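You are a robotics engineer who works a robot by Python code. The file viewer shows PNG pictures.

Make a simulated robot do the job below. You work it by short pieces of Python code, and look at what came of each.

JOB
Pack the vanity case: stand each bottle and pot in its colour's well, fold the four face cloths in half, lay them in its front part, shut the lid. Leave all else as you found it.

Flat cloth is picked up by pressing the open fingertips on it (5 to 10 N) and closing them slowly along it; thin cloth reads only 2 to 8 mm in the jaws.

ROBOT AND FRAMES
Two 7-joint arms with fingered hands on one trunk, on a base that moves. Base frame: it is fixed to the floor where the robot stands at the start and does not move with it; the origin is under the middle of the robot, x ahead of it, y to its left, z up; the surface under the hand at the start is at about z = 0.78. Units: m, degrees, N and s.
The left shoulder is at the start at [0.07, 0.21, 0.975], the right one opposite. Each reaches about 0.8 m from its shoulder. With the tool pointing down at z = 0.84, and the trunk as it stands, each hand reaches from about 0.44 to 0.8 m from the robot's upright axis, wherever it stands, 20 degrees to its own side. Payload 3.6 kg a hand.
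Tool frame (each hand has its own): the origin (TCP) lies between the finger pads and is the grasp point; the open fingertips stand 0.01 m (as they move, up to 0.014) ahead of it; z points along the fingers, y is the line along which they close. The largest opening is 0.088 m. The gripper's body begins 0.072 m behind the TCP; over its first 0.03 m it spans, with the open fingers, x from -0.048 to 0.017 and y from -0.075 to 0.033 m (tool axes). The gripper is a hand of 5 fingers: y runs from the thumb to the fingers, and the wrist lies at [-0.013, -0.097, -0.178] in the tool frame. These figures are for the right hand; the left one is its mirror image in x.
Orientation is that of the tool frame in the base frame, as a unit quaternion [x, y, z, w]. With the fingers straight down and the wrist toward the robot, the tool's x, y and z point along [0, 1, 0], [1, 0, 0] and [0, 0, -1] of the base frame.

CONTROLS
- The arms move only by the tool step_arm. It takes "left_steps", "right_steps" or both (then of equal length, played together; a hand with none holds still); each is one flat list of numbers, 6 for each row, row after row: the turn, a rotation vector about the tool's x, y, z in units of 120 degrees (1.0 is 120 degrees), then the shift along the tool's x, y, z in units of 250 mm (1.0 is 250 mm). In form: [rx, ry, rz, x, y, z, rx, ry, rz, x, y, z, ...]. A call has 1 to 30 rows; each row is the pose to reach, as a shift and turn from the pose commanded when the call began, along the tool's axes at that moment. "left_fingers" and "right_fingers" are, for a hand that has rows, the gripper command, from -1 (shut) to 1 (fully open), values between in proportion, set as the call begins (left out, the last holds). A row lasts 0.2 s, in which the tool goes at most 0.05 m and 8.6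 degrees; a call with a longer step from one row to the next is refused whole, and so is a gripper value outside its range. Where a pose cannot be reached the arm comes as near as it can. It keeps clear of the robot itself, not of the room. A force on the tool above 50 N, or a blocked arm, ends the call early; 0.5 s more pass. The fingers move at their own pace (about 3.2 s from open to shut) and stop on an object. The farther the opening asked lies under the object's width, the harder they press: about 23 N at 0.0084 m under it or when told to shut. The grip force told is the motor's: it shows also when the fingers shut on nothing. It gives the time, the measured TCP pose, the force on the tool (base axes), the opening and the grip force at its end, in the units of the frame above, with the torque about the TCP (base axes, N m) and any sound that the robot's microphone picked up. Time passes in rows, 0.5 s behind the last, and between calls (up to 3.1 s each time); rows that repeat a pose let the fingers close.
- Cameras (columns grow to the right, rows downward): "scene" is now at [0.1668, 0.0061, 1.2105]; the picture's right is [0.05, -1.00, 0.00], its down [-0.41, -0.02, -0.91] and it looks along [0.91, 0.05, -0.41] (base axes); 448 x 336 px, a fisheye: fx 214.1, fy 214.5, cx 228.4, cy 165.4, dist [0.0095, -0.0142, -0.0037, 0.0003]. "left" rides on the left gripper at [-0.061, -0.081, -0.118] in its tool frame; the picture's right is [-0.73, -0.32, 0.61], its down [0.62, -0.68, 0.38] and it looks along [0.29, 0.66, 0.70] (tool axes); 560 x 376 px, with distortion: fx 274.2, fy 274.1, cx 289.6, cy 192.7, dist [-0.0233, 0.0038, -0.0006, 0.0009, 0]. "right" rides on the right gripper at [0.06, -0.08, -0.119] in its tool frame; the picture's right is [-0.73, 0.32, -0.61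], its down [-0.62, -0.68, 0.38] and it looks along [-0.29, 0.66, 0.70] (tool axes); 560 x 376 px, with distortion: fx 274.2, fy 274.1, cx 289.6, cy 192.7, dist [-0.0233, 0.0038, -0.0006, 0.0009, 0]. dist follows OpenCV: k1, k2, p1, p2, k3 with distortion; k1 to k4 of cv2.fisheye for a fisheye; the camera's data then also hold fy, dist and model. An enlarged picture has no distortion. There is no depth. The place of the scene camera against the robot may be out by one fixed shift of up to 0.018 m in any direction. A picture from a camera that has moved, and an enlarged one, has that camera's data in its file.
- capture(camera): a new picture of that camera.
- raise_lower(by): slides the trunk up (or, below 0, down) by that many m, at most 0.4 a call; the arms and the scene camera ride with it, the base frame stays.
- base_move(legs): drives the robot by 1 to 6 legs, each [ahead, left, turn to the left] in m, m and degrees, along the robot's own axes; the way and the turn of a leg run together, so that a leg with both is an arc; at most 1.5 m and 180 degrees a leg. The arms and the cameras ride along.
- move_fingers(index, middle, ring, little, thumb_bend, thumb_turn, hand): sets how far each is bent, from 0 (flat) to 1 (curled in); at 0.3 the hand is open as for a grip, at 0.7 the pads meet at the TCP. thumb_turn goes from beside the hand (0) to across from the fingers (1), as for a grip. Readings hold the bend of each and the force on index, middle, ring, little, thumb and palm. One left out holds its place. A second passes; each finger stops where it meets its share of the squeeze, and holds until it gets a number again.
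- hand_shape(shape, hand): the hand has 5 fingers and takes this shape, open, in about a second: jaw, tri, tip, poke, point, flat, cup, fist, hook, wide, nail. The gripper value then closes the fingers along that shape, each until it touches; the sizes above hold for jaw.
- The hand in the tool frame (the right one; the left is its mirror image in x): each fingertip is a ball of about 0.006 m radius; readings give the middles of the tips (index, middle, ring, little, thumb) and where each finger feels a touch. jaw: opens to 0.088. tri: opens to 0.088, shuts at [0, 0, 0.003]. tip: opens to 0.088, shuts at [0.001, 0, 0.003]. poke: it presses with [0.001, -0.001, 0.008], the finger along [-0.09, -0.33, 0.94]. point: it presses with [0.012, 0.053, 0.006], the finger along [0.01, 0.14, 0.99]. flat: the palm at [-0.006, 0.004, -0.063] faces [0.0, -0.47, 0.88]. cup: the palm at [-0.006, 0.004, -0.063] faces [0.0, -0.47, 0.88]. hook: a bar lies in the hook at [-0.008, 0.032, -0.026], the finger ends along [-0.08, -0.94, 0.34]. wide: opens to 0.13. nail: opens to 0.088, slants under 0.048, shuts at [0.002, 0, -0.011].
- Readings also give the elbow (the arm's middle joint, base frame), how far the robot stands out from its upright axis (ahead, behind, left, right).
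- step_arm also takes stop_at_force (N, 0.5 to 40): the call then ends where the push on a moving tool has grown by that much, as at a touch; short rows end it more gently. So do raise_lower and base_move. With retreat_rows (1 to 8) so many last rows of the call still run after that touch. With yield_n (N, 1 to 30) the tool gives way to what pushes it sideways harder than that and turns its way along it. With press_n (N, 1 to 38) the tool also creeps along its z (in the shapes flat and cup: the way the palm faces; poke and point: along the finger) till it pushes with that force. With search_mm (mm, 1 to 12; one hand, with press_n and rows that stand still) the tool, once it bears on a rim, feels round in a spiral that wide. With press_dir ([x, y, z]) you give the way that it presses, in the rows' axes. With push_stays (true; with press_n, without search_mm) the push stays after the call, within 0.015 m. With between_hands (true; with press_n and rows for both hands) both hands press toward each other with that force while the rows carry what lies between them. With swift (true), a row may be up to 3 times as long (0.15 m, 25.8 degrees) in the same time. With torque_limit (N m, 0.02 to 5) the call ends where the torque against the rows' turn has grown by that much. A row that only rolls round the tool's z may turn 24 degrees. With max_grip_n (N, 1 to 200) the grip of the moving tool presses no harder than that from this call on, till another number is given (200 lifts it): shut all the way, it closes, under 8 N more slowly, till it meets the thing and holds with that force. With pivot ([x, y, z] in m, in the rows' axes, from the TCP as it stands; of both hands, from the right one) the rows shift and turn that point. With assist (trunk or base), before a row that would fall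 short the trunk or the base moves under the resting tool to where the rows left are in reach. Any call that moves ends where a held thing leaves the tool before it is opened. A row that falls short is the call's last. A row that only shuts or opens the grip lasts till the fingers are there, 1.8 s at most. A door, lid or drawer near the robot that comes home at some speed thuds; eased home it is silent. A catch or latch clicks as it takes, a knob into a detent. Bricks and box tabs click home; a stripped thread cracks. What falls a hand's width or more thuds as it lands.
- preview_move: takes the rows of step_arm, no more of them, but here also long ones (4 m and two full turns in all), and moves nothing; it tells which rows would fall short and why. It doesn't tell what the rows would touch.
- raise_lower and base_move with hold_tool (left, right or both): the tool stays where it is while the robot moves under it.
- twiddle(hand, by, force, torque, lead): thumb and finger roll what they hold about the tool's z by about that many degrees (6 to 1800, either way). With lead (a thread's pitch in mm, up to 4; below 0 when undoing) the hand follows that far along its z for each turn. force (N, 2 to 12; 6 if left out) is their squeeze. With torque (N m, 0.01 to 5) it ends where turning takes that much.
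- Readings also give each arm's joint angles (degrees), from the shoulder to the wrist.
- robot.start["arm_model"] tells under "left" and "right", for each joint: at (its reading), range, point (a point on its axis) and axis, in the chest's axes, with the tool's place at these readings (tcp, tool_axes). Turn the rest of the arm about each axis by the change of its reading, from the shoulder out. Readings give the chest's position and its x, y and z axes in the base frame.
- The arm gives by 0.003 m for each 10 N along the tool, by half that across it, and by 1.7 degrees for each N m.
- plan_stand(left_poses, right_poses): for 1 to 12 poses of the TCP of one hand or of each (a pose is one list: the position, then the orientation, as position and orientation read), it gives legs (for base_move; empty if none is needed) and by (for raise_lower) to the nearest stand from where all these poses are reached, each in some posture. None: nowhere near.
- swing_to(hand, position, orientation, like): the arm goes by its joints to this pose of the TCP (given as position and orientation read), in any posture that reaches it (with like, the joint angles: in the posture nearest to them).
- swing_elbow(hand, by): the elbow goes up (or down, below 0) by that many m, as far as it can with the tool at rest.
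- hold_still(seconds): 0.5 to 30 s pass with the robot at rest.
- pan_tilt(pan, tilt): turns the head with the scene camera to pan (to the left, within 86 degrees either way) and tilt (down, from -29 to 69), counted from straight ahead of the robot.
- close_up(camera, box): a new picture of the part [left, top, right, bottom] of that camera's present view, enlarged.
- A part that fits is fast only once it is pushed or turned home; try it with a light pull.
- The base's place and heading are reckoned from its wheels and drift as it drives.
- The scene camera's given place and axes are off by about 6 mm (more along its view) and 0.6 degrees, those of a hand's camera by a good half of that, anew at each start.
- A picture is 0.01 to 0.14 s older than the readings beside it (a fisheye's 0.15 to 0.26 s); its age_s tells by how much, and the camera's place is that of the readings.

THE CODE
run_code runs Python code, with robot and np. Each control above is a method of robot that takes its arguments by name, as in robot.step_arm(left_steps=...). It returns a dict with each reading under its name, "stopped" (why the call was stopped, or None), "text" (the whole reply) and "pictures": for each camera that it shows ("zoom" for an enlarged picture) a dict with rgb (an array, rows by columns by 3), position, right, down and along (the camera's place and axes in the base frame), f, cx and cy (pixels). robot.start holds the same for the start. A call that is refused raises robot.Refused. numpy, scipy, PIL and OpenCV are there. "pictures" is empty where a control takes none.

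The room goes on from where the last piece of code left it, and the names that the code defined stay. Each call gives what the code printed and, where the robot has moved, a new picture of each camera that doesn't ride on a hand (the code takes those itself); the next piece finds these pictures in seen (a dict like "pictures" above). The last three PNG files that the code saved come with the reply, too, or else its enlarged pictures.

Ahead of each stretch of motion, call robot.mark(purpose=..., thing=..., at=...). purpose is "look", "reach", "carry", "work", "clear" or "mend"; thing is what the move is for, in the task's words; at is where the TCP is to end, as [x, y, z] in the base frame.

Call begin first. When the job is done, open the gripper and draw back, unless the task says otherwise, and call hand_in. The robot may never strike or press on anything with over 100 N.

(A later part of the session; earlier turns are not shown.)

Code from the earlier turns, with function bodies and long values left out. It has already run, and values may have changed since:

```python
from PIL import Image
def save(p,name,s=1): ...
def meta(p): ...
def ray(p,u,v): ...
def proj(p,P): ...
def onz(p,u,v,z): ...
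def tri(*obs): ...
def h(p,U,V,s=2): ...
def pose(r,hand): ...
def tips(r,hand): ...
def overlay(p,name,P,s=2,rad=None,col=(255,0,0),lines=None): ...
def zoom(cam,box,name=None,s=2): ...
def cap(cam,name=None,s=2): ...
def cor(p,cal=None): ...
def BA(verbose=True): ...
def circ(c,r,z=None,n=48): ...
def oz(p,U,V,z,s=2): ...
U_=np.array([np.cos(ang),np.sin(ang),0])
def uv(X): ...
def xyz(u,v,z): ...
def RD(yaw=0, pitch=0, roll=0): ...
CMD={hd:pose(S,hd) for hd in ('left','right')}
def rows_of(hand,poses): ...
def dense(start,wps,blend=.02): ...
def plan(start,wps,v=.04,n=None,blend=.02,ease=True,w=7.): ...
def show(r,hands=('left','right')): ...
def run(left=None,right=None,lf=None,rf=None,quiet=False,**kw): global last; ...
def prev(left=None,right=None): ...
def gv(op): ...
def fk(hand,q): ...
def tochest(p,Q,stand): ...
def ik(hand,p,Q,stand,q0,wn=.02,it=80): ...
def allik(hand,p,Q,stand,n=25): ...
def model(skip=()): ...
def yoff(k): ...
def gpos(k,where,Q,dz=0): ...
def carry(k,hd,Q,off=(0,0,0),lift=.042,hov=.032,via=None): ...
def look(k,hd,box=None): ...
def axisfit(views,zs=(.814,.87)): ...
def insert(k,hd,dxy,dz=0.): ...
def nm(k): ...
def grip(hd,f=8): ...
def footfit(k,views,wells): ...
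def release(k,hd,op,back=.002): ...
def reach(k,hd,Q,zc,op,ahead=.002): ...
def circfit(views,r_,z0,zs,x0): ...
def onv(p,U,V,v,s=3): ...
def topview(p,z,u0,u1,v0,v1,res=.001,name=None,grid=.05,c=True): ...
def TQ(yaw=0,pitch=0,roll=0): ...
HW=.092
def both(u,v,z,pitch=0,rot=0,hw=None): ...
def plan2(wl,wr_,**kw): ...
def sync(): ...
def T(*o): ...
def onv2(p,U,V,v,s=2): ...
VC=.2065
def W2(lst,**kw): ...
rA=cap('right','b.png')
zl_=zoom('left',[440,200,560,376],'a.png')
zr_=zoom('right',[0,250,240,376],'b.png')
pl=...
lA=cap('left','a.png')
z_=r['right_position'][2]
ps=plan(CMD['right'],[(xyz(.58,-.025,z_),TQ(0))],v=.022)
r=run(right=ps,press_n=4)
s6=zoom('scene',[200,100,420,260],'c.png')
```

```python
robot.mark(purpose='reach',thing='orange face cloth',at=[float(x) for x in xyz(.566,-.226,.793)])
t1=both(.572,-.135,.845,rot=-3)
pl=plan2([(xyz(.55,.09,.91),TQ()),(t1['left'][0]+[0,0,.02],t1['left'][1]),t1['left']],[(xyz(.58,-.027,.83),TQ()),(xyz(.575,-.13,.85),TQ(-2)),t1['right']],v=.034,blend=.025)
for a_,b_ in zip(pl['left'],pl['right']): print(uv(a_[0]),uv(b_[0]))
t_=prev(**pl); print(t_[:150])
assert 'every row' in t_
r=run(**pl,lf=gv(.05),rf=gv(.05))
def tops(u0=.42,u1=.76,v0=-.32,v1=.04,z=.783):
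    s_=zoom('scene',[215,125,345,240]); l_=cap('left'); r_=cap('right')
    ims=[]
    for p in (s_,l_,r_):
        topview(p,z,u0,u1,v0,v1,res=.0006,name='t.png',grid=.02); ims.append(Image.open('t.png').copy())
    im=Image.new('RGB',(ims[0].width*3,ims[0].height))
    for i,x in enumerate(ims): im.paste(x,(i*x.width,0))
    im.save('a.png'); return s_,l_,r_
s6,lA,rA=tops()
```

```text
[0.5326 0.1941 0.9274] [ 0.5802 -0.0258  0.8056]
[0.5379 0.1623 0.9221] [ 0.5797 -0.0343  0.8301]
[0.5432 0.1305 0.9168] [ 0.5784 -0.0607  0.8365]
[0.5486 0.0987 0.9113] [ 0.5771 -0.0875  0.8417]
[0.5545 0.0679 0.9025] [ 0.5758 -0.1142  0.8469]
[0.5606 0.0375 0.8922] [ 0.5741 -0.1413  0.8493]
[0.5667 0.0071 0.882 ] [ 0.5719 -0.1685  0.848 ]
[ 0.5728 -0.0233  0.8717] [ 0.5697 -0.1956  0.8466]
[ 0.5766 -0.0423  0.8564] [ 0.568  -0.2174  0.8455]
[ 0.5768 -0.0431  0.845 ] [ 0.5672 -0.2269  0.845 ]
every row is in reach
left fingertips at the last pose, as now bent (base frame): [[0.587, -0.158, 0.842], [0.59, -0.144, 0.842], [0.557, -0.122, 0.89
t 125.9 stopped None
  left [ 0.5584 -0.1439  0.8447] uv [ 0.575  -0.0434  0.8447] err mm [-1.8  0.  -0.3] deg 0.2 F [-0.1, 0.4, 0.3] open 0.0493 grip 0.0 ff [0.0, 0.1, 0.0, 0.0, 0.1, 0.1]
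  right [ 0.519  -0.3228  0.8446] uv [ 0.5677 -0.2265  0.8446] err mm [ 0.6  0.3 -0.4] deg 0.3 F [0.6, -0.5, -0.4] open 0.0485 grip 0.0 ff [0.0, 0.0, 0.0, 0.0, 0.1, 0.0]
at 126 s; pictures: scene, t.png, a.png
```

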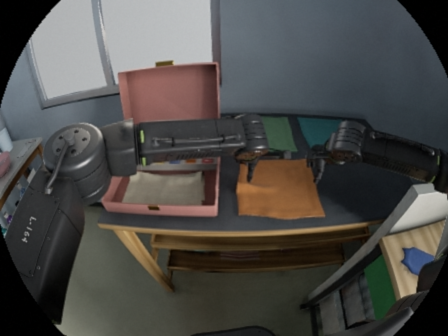

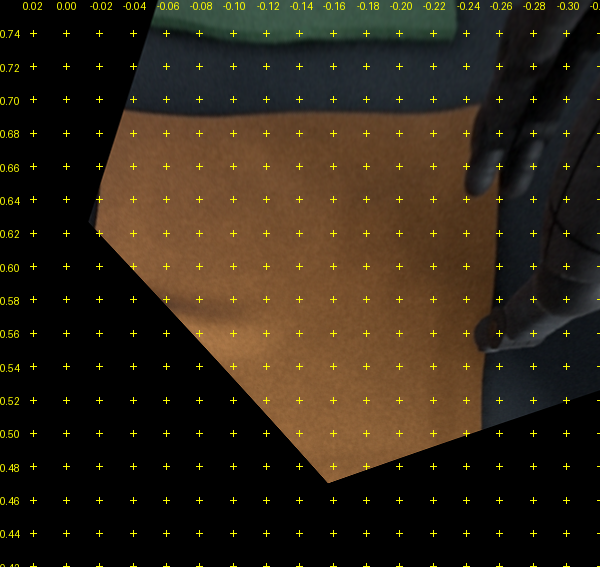

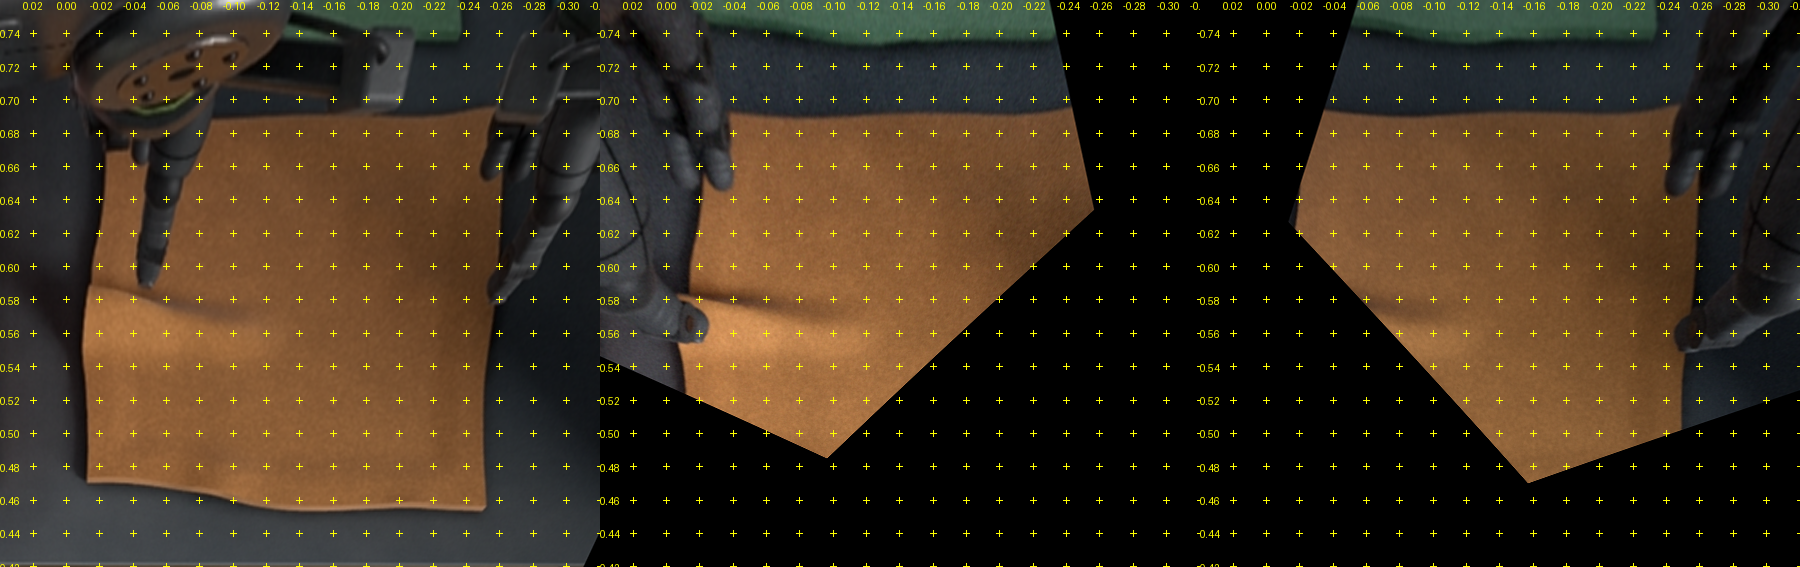

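```python
def pinch(name,u,v,rot):
    sync()
    t2=both(u,v,.7935,rot=rot); t1=both(u,v,.81,rot=rot)
    r=run(**plan2([t1['left'],t2['left']],[t1['right'],t2['right']],v=.015,blend=.01))
    robot.mark(purpose='work',thing=name+' face cloth',at=[float(x) for x in t2['right'][0]+[0,0,.14]])
    r=run(left=[t2['left']]*3,right=[t2['right']]*3,press_n=7)
    r=run(left=[CMD['left']]*8,right=[CMD['right']]*8,lf=-1,rf=-1,press_n=7,max_grip_n=20)
    return r
r=pinch('orange',.5695,-.135,-2.2)
s6=zoom('scene',[215,130,345,240],'c.png')
print(r['left_fingertips'],r['right_fingertips'])
```

```text
t 127.4 stopped None
  left [ 0.5568 -0.1428  0.7937] uv [ 0.5732 -0.0426  0.7937] err mm [0.3 0.4 0.2] deg 0.3 F [-0.4, -0.3, 1.0] open 0.0493 grip 0.0 ff [0.0, 0.0, 0.0, 0.0, 0.0, 0.0]
  right [ 0.5169 -0.3229  0.7935] uv [ 0.5656 -0.2269  0.7935] err mm [-0.3  0.1 -0. ] deg 0.0 F [0.0, -0.4, 1.1] open 0.0485 grip 0.0 ff [0.0, 0.1, 0.0, 0.0, 0.0, 0.1]
t 128.7 stopped None
  left [ 0.5568 -0.1428  0.7924] uv [ 0.5732 -0.0426  0.7924] err mm [ 0.3  0.4 -1.1] deg 0.4 F [-0.3, -1.1, 5.3] open 0.0495 grip 0.0 ff [0.1, 0.0, 0.0, 0.1, 0.0, 0.0]
  right [ 0.5168 -0.3231  0.7922] uv [ 0.5656 -0.2271  0.7922] err mm [-0.4 -0.1 -1.3] deg 0.2 F [1.2, -1.0, 6.1] open 0.0498 grip 0.1 ff [0.1, 0.0, 0.1, 0.1, 0.0, 0.0]
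t 133.4 stopped None
  left [ 0.5567 -0.1438  0.7926] uv [ 0.5733 -0.0436  0.7926] err mm [-0.1 -1.   0.2] deg 0.0 F [2.3, -2.2, 7.0] open 0.0025 grip 20.3 ff [0.1, 0.0, 0.1, 0.1, 0.0, 0.0]
  right [ 0.5172 -0.3238  0.792 ] uv [ 0.5661 -0.2278  0.792 ] err mm [ 0.4 -0.7 -0.2] deg 0.0 F [0.9, -3.3, 5.7] open 0.0 grip 19.7 ff [0.0, 0.1, 0.0, 0.1, 0.0, 0.0]
[[-0.0076, 0.0048, 0.0038], [0.0104, 0.0034, 0.0011], [0.021, -0.004, -0.0548], [0.0315, -0.0038, -0.0596], [-0.0022, -0.0081, 0.001]] [[0.008, 0.0028, 0.0035], [-0.0126, 0.005, 0.0024], [-0.0209, -0.0042, -0.0545], [-0.0318, -0.0035, -0.0605], [-0.0002, -0.0096, 0.0028]]
at 133 s; pictures: scene, c.png
```

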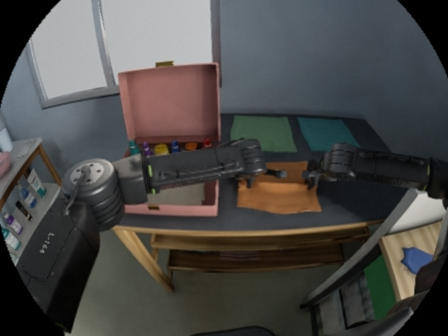

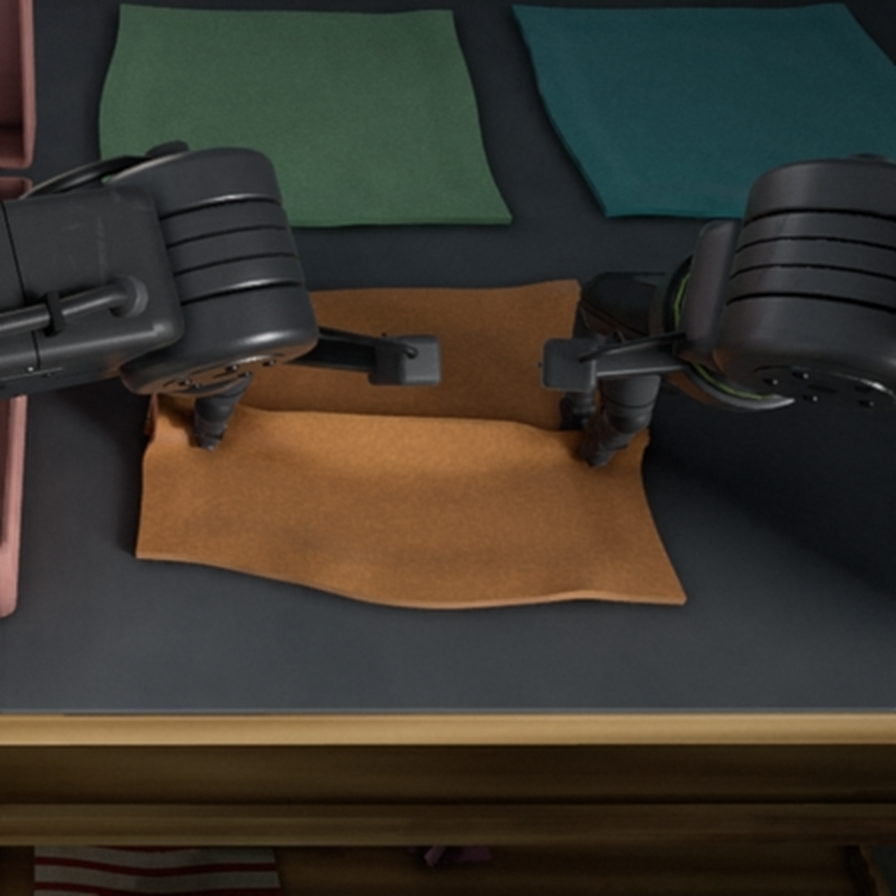

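```python
s6,lA,rA=tops()
save(lA,'b.png',2); save(rA,'c.png',2)
```

```text
at 133 s; pictures: a.png, b.png, c.png
```

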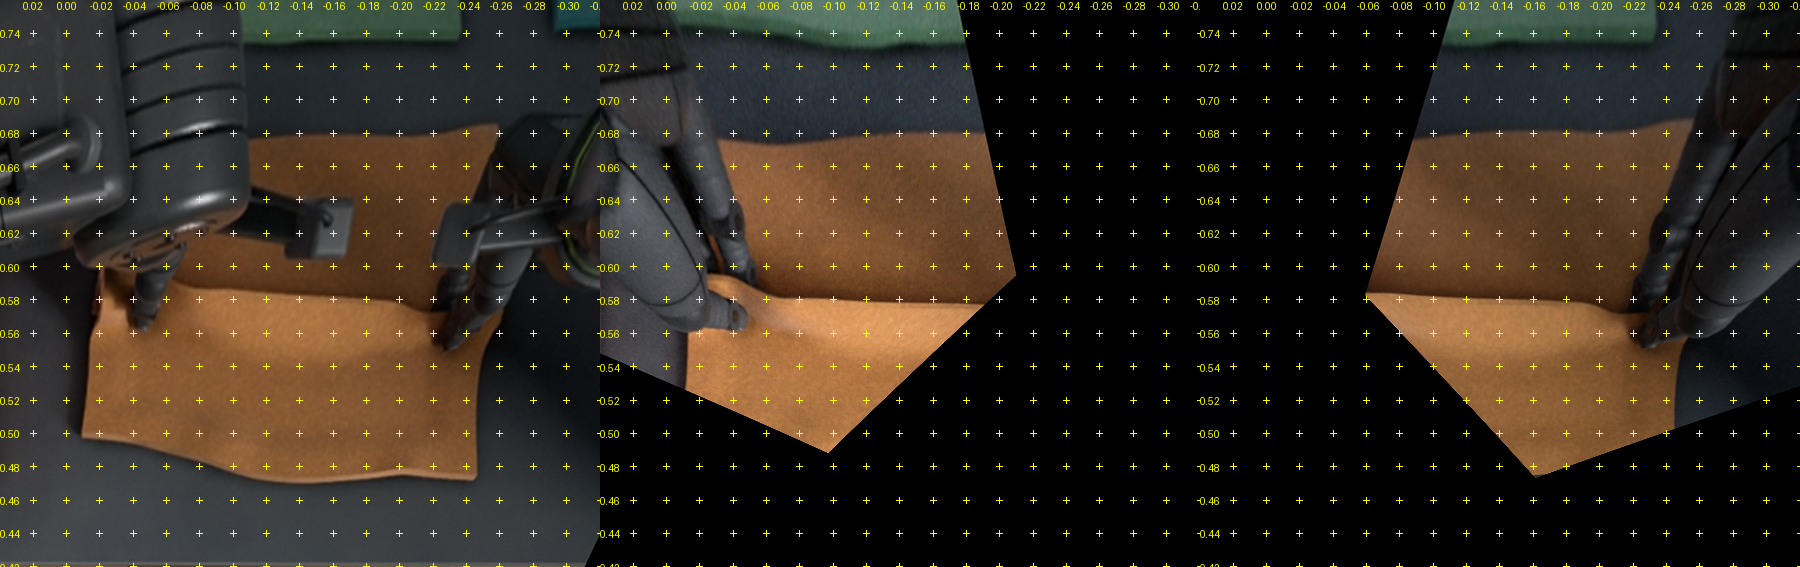

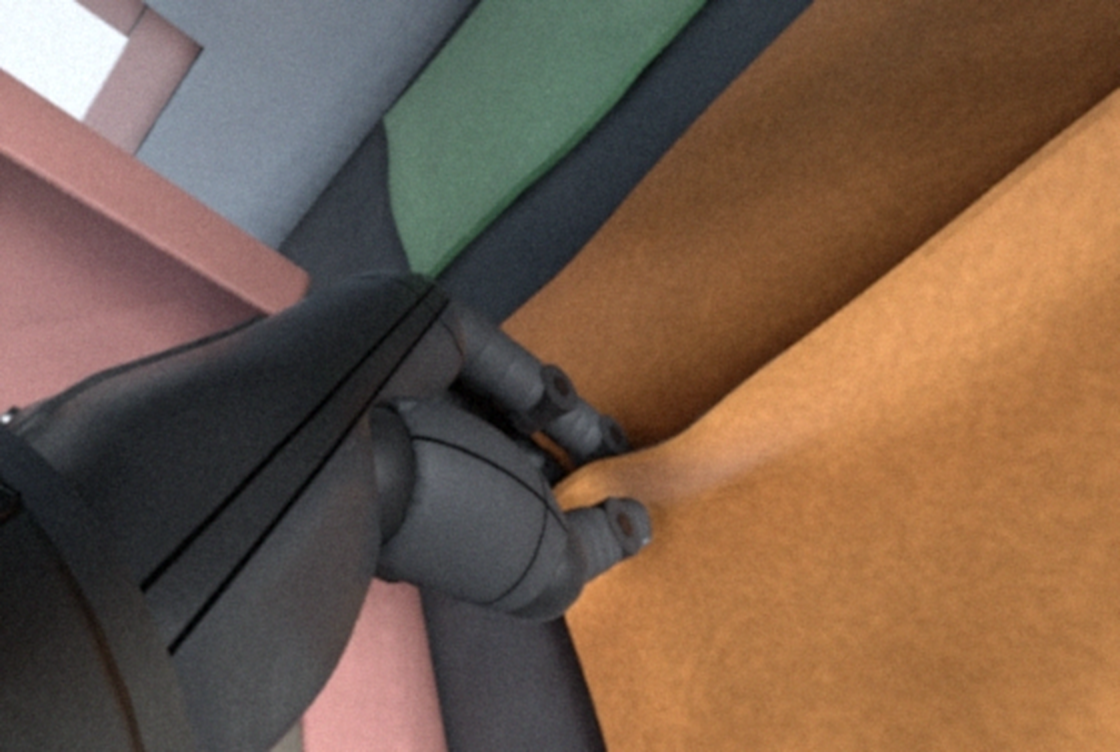

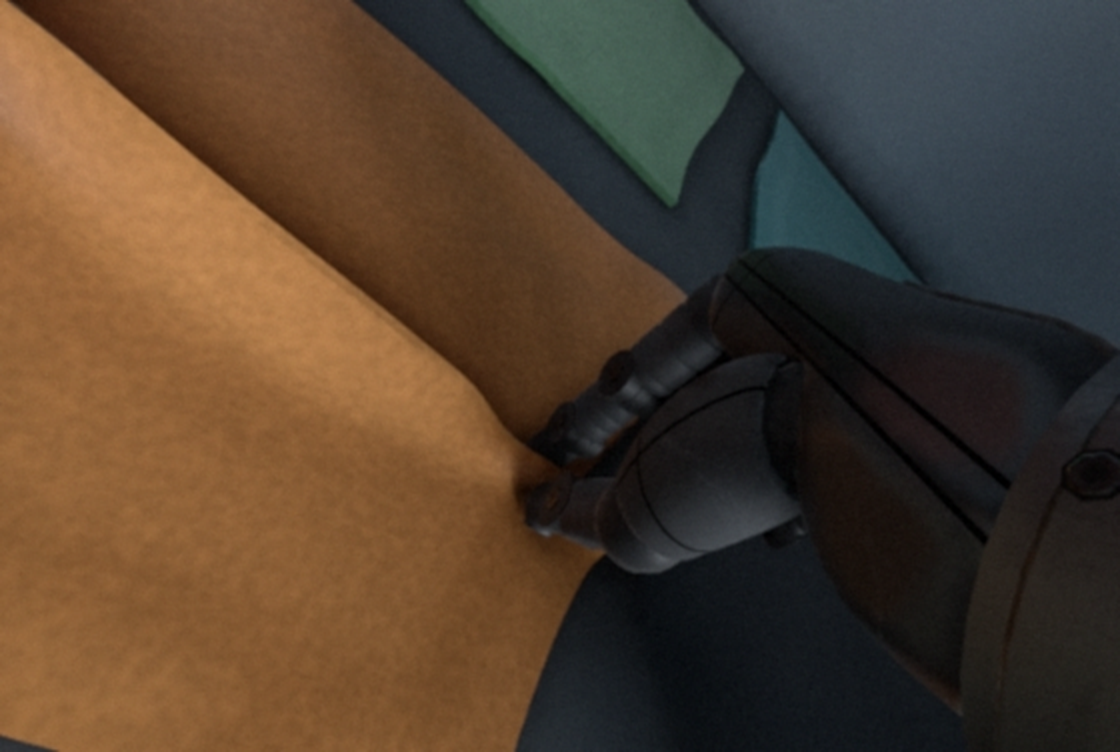

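```python
sync()
for hd in CMD: CMD[hd]=(CMD[hd][0]-[0,0,.003],CMD[hd][1])
r=run(**W2([(.57,-.135,.93,0,-2),(.55,-.08,.955,0,-1)],v=.022,blend=.02))
lA=cap('left','a.png'); rA=cap('right','b.png'); s6=zoom('scene',[185,105,345,245],'c.png')
```

```text
t 136.2 stopped None
  left [ 0.5456 -0.0855  0.9551] uv [0.5521 0.0118 0.9551] err mm [ 0.5 -0.3  0.1] deg 0.4 F [-0.4, 0.0, -0.1] open 0.0025 grip 20.2 ff [0.0, 0.1, 0.0, 0.0, 0.1, 0.0]
  right [ 0.5102 -0.2649  0.9552] uv [ 0.5488 -0.171   0.9552] err mm [0.6 0.9 0.2] deg 0.5 F [0.5, -0.9, -0.5] open 0.0 grip 19.8 ff [0.0, 0.1, 0.1, 0.1, 0.0, 0.0]
at 138 s; pictures: scene, a.png, b.png, c.png
```

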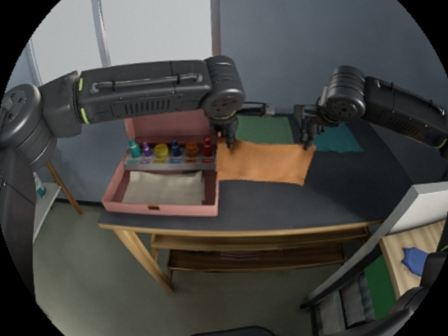

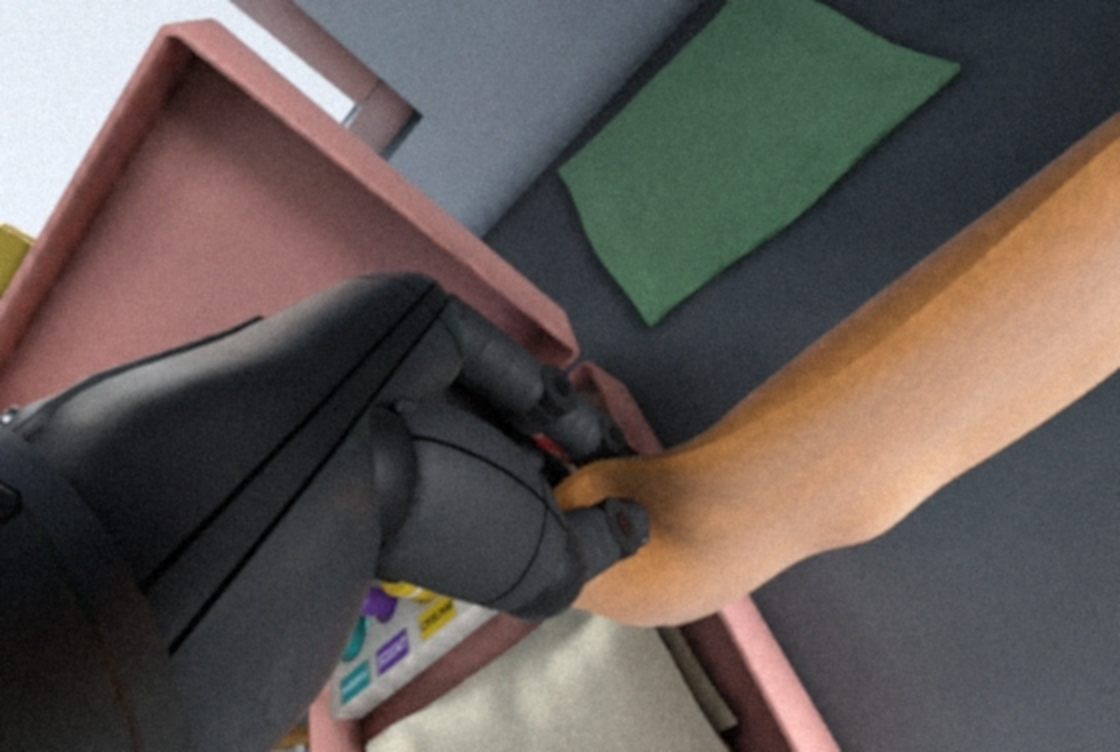

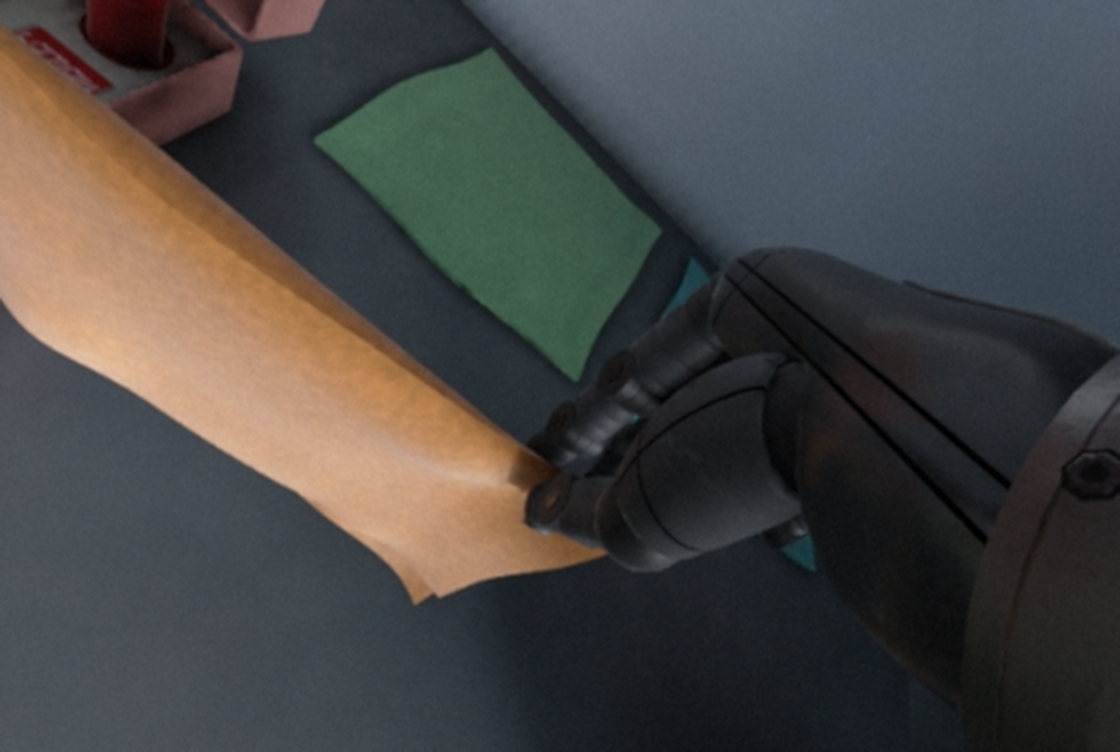

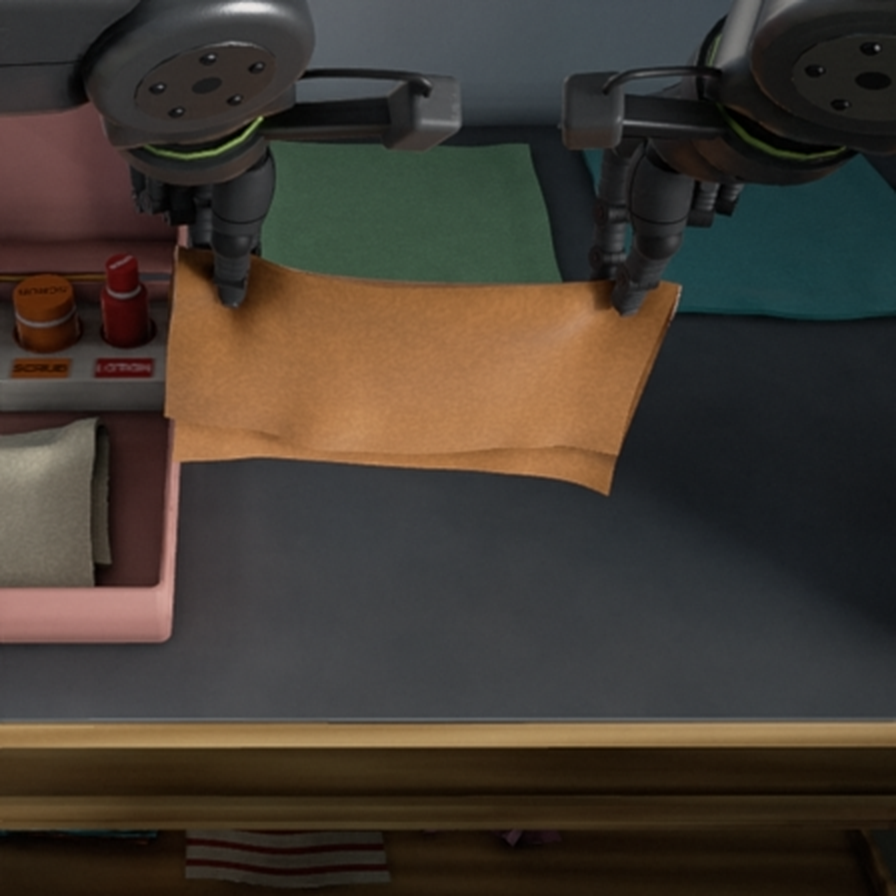

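```python
print('NR',T((s6,616,454),(rA,439,597)),'FR',T((s6,609,494),(rA,415,604)),'foldR',T((s6,681,285),(rA,610,553)))
def onu(p,U,V,u,s=2):
    o,d=ray(*h(cor(p),U,V,s)); t=(u-o@U_)/(d@U_); return uv(o+t*d)
for c_ in [(165,415),(177,462),(400,452),(400,468),(178,247)]: print(c_,onu(s6,*c_,.545),onu(s6,*c_,.555))
```

```text
NR (array([ 0.5337, -0.1892,  0.8533]), [0.1, 0.1]) FR (array([ 0.5353, -0.1929,  0.8204]), [0.9, 0.9]) foldR (array([ 0.5341, -0.1904,  0.9613]), [2.3, 2.3])
(165, 415) [0.545  0.0465 0.8722] [0.555  0.0473 0.8627]
(177, 462) [0.545  0.0416 0.837 ] [0.555  0.0423 0.8266]
(400, 452) [ 0.545  -0.0787  0.844 ] [ 0.555  -0.081   0.8337]
(400, 468) [ 0.545  -0.08    0.8315] [ 0.555  -0.0823  0.821 ]
(178, 247) [0.545  0.0358 0.9772] [0.555  0.0364 0.9704]
at 138 s; pictures: none, as the robot has not moved
```

```python
robot.mark(purpose='carry',thing='orange face cloth',at=[float(x) for x in xyz(.582,VC-HW,.818)])
pl=W2([(.54,-.03,.968),(.512,.17,.966),(.507,VC,.955),(.507,VC,.922)],v=.026,blend=.025)
print(prev(**pl)[:100])
r=run(**pl)
lA=cap('left','a.png'); rA=cap('right','b.png'); s6=zoom('scene',[85,125,235,245],'c.png')
```

```text
every row is in reach
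left fingertips at the last pose, as now bent (base frame): [[0.556, 0.197, 0.
t 141.7 stopped None
  left [0.5523 0.2048 0.9233] uv [0.5077 0.2988 0.9233] err mm [0.7 0.1 1.3] deg 0.4 F [-0.2, 0.1, -0.4] open 0.0025 grip 20.1 ff [0.0, 0.0, 0.1, 0.1, 0.0, 0.0]
  right [0.5196 0.0246 0.9213] uv [0.5072 0.1156 0.9213] err mm [ 0.4  1.1 -0.7] deg 0.5 F [0.4, -0.4, -0.1] open 0.0 grip 20.2 ff [0.1, 0.0, 0.0, 0.1, 0.0, 0.1]
at 143 s; pictures: scene, a.png, b.png, c.png
```

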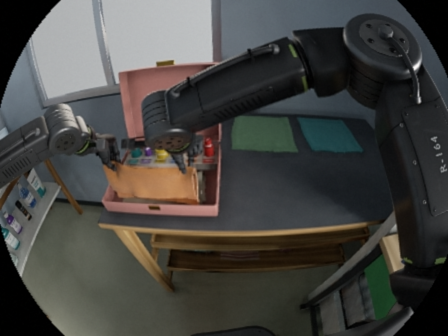

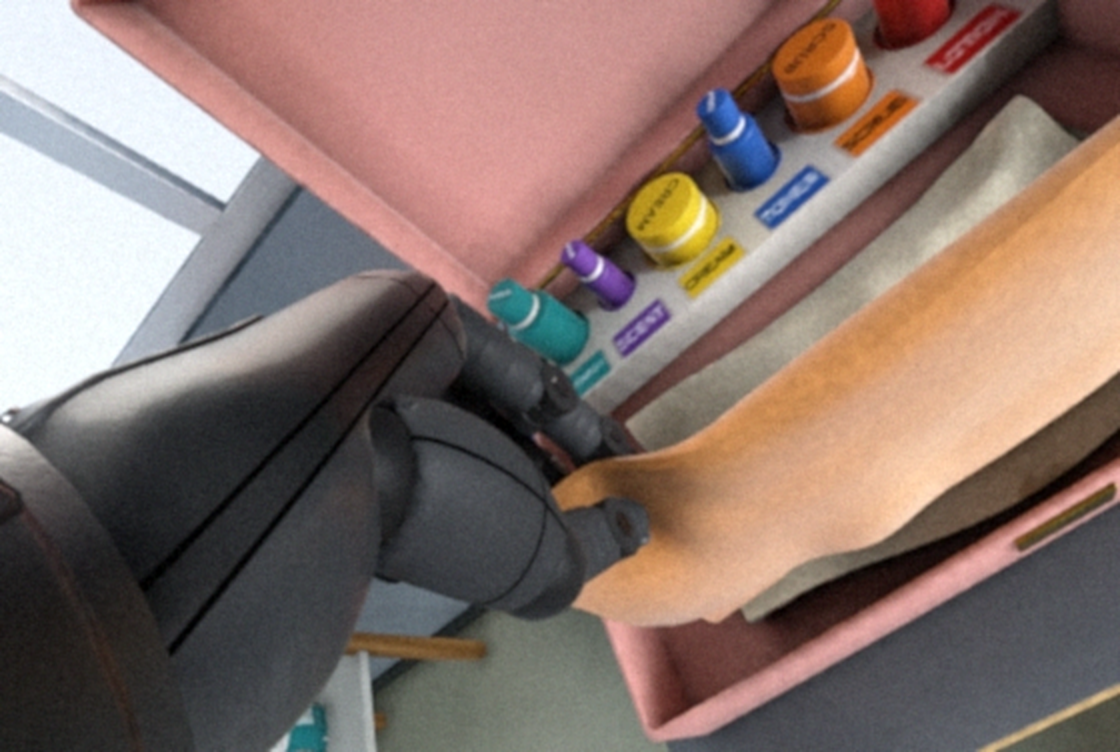

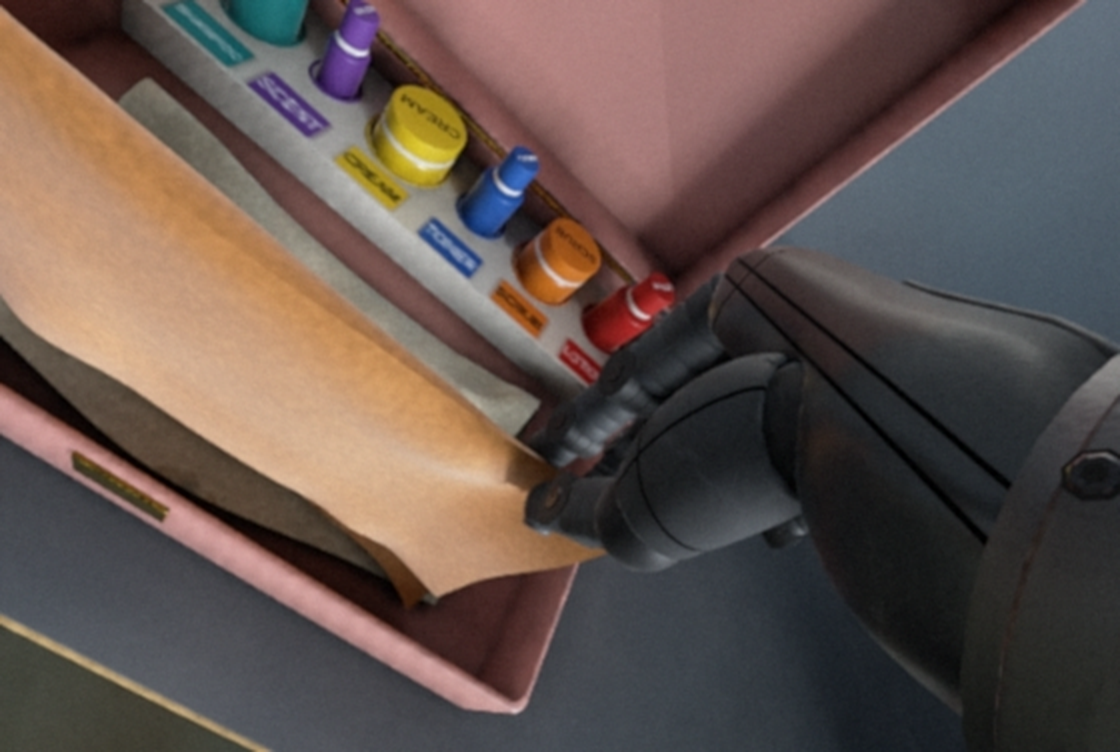

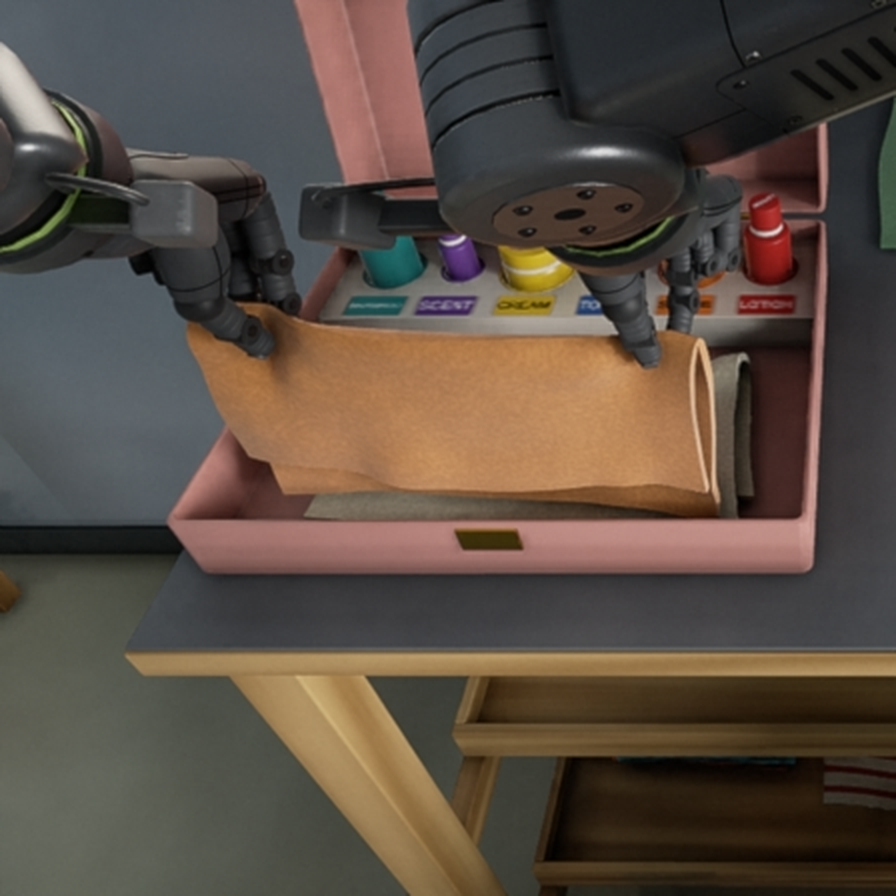

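```python
print('FR',T((s6,719,515),(rA,407,608)),'NR',T((s6,709,491),(rA,439,597)))
print('FL',T((s6,285,493),(lA,715,622)))
for c_ in [(285,493),(360,491),(450,496),(540,500),(620,507)]: print(c_,uv(oz(s6,*c_,.795)),uv(oz(s6,*c_,.805)))
for c_ in [(249,457),(400,487),(540,492),(620,485)]: print('near',c_,onu(s6,*c_,.50),onu(s6,*c_,.49))
for c_ in [(40,338),(200,432),(300,495)]: print('near r',c_,uv(oz(rA,*c_,.815)))
for c_ in [(660,626),(870,540),(1050,425)]: print('near l',c_,uv(oz(lA,*c_,.815)),uv(oz(lA,*c_,.835)))
```

```text
FR (array([0.4904, 0.0973, 0.7983]), [3.3, 3.3]) NR (array([0.4915, 0.0979, 0.8216]), [0.2, 0.2])
FL (array([0.4995, 0.3299, 0.8102]), [0.5, 0.5])
(285, 493) [0.5119 0.3404 0.795 ] [0.5039 0.3332 0.805 ]
(360, 491) [0.5132 0.2988 0.795 ] [0.5052 0.2926 0.805 ]
(450, 496) [0.5095 0.2473 0.795 ] [0.5016 0.2421 0.805 ]
(540, 500) [0.5066 0.1964 0.795 ] [0.4987 0.1924 0.805 ]
(620, 507) [0.5016 0.1511 0.795 ] [0.4939 0.1481 0.805 ]
near (249, 457) [0.5    0.3371 0.8397] [0.49   0.3279 0.8513]
near (400, 487) [0.5    0.2659 0.8148] [0.49   0.2587 0.8272]
near (540, 492) [0.5    0.1915 0.8103] [0.49   0.1865 0.8228]
near (620, 485) [0.5    0.1473 0.816 ] [0.49   0.1436 0.8284]
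near r (40, 338) [0.4925 0.2595 0.815 ]
near r (200, 432) [0.496  0.2046 0.815 ]
near r (300, 495) [0.4971 0.1639 0.815 ]
near l (660, 626) [0.5085 0.352  0.815 ] [0.5021 0.3424 0.835 ]
near l (870, 540) [0.4934 0.26   0.815 ] [0.4884 0.2585 0.835 ]
near l (1050, 425) [0.4938 0.1912 0.815 ] [0.4887 0.1958 0.835 ]
at 143 s; pictures: none, as the robot has not moved
```

```python
pl=W2([(.512,VC,.90),(.522,VC,.876),(.551,VC,.846),(.584,VC,.819)],v=.011,blend=.012)
print(len(pl['left']))
r=run(**pl)
lA=cap('left','a.png'); rA=cap('right','b.png'); s6=zoom('scene',[95,125,235,235],'c.png')
```

```text
14
t 146.2 stopped None
  left [0.6274 0.1915 0.8206] uv [0.5839 0.2989 0.8206] err mm [-0.   0.4  1.6] deg 0.4 F [-0.5, -0.3, 1.0] open 0.0025 grip 19.9 ff [0.0, 0.0, 0.1, 0.0, 0.1, 0.0]
  right [0.5947 0.0104 0.8182] uv [0.5836 0.1149 0.8182] err mm [-0.3  0.4 -0.8] deg 0.5 F [-0.3, -0.3, 0.8] open 0.0 grip 19.7 ff [0.0, 0.1, 0.1, 0.0, 0.0, 0.1]
at 146 s; pictures: scene, a.png, b.png, c.png
```

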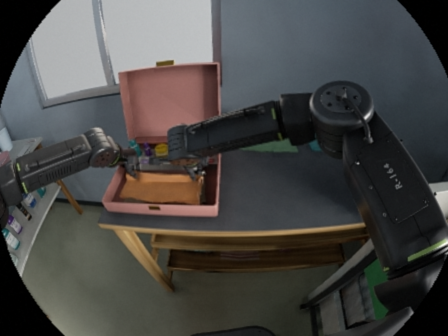

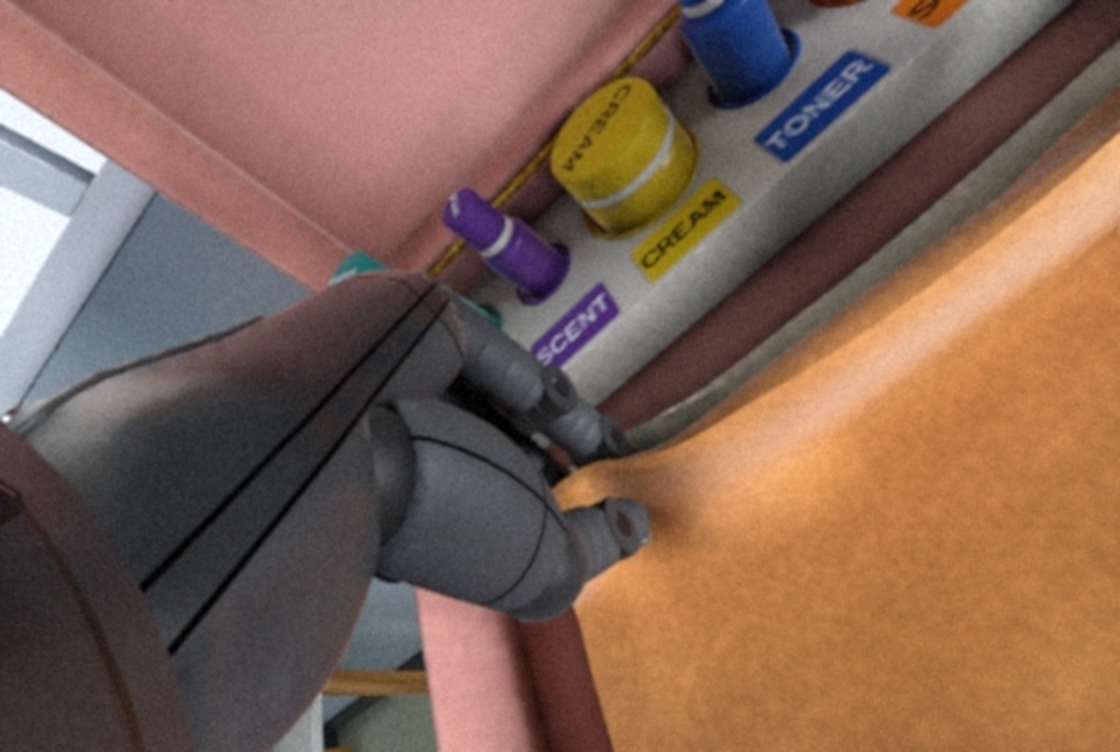

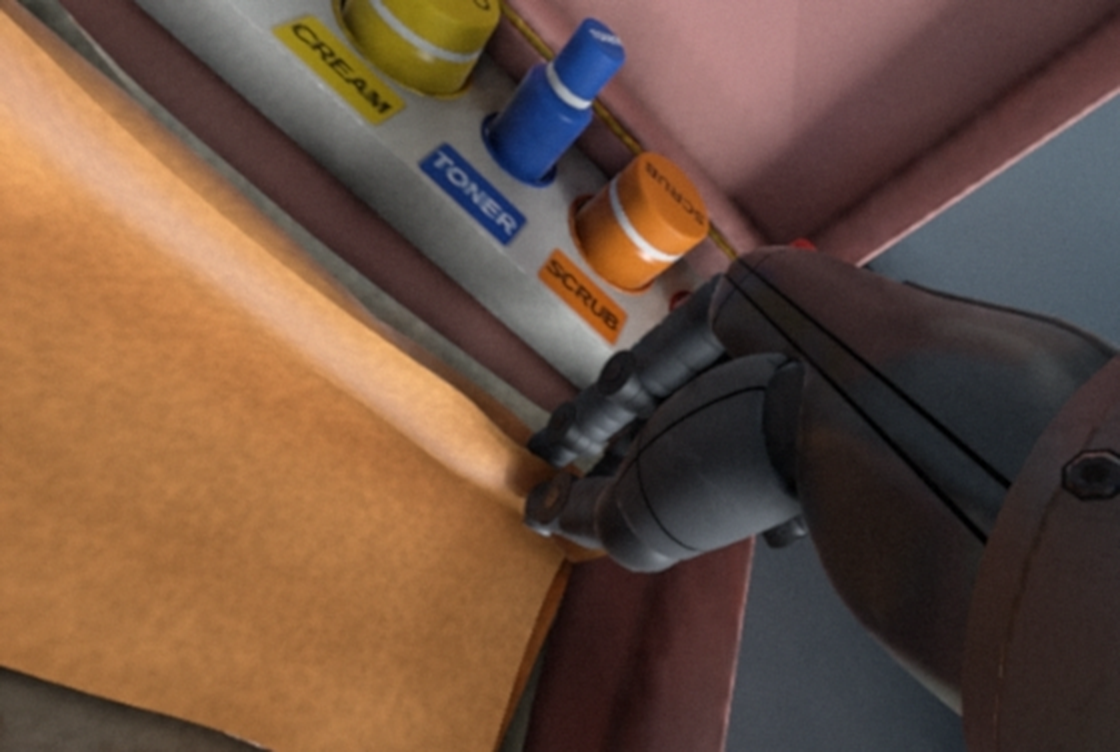

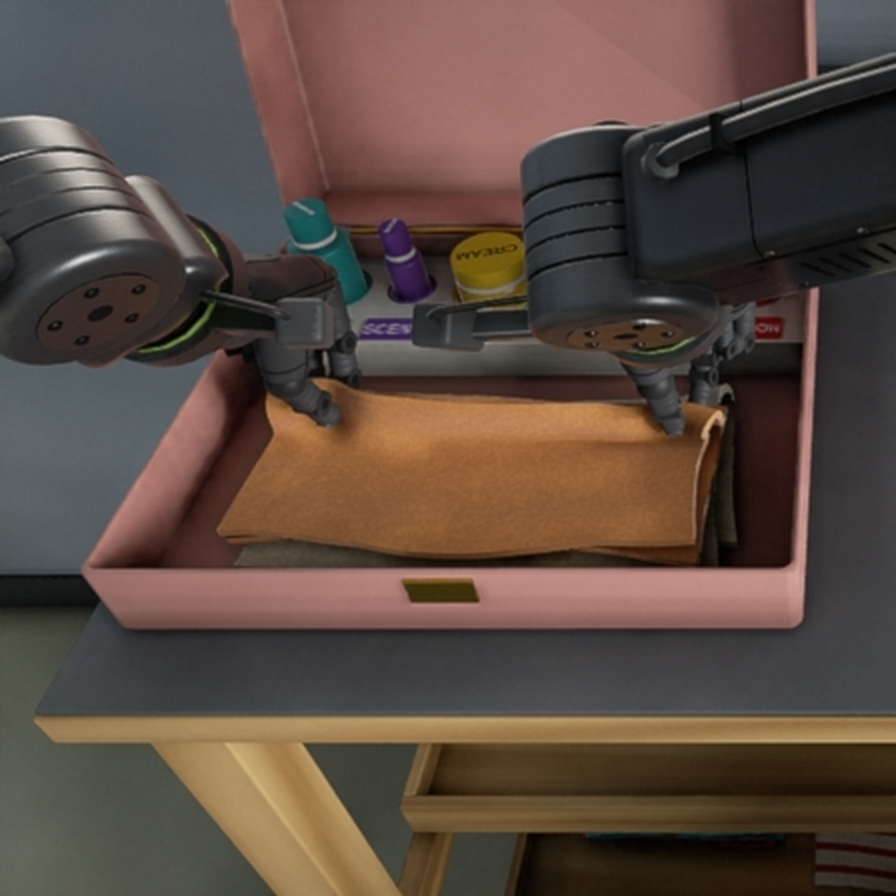

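```python
robot.mark(purpose='clear',thing='orange face cloth',at=[float(x) for x in xyz(.595,VC-HW,.9)])
s_=[both(u_,VC,z_) for u_,z_ in ((.584,.819),(.585,.82),(.588,.822),(.592,.825),(.596,.831),(.598,.843),(.597,.862),(.592,.885),(.585,.90))]
r=run(left=[x['left'] for x in s_],right=[x['right'] for x in s_],lf=gv(.045),rf=gv(.045))
lA=cap('left','a.png'); rA=cap('right','b.png'); s6=zoom('scene',[95,125,235,235],'c.png')
```

```text
t 149.6 stopped None
  left [0.6291 0.1911 0.9013] uv [0.5857 0.2988 0.9013] err mm [0.7 0.2 1.3] deg 0.4 F [-0.4, 0.3, -0.1] open 0.0447 grip 0.0 ff [0.0, 0.0, 0.0, 0.1, 0.0, 0.0]
  right [0.5965 0.0102 0.8989] uv [0.5854 0.115  0.8989] err mm [ 0.5  0.4 -1.1] deg 0.5 F [0.4, 0.1, -0.3] open 0.0455 grip 0.0 ff [0.0, 0.0, 0.0, 0.0, 0.0, 0.0]
at 150 s; pictures: scene, a.png, b.png, c.png
```

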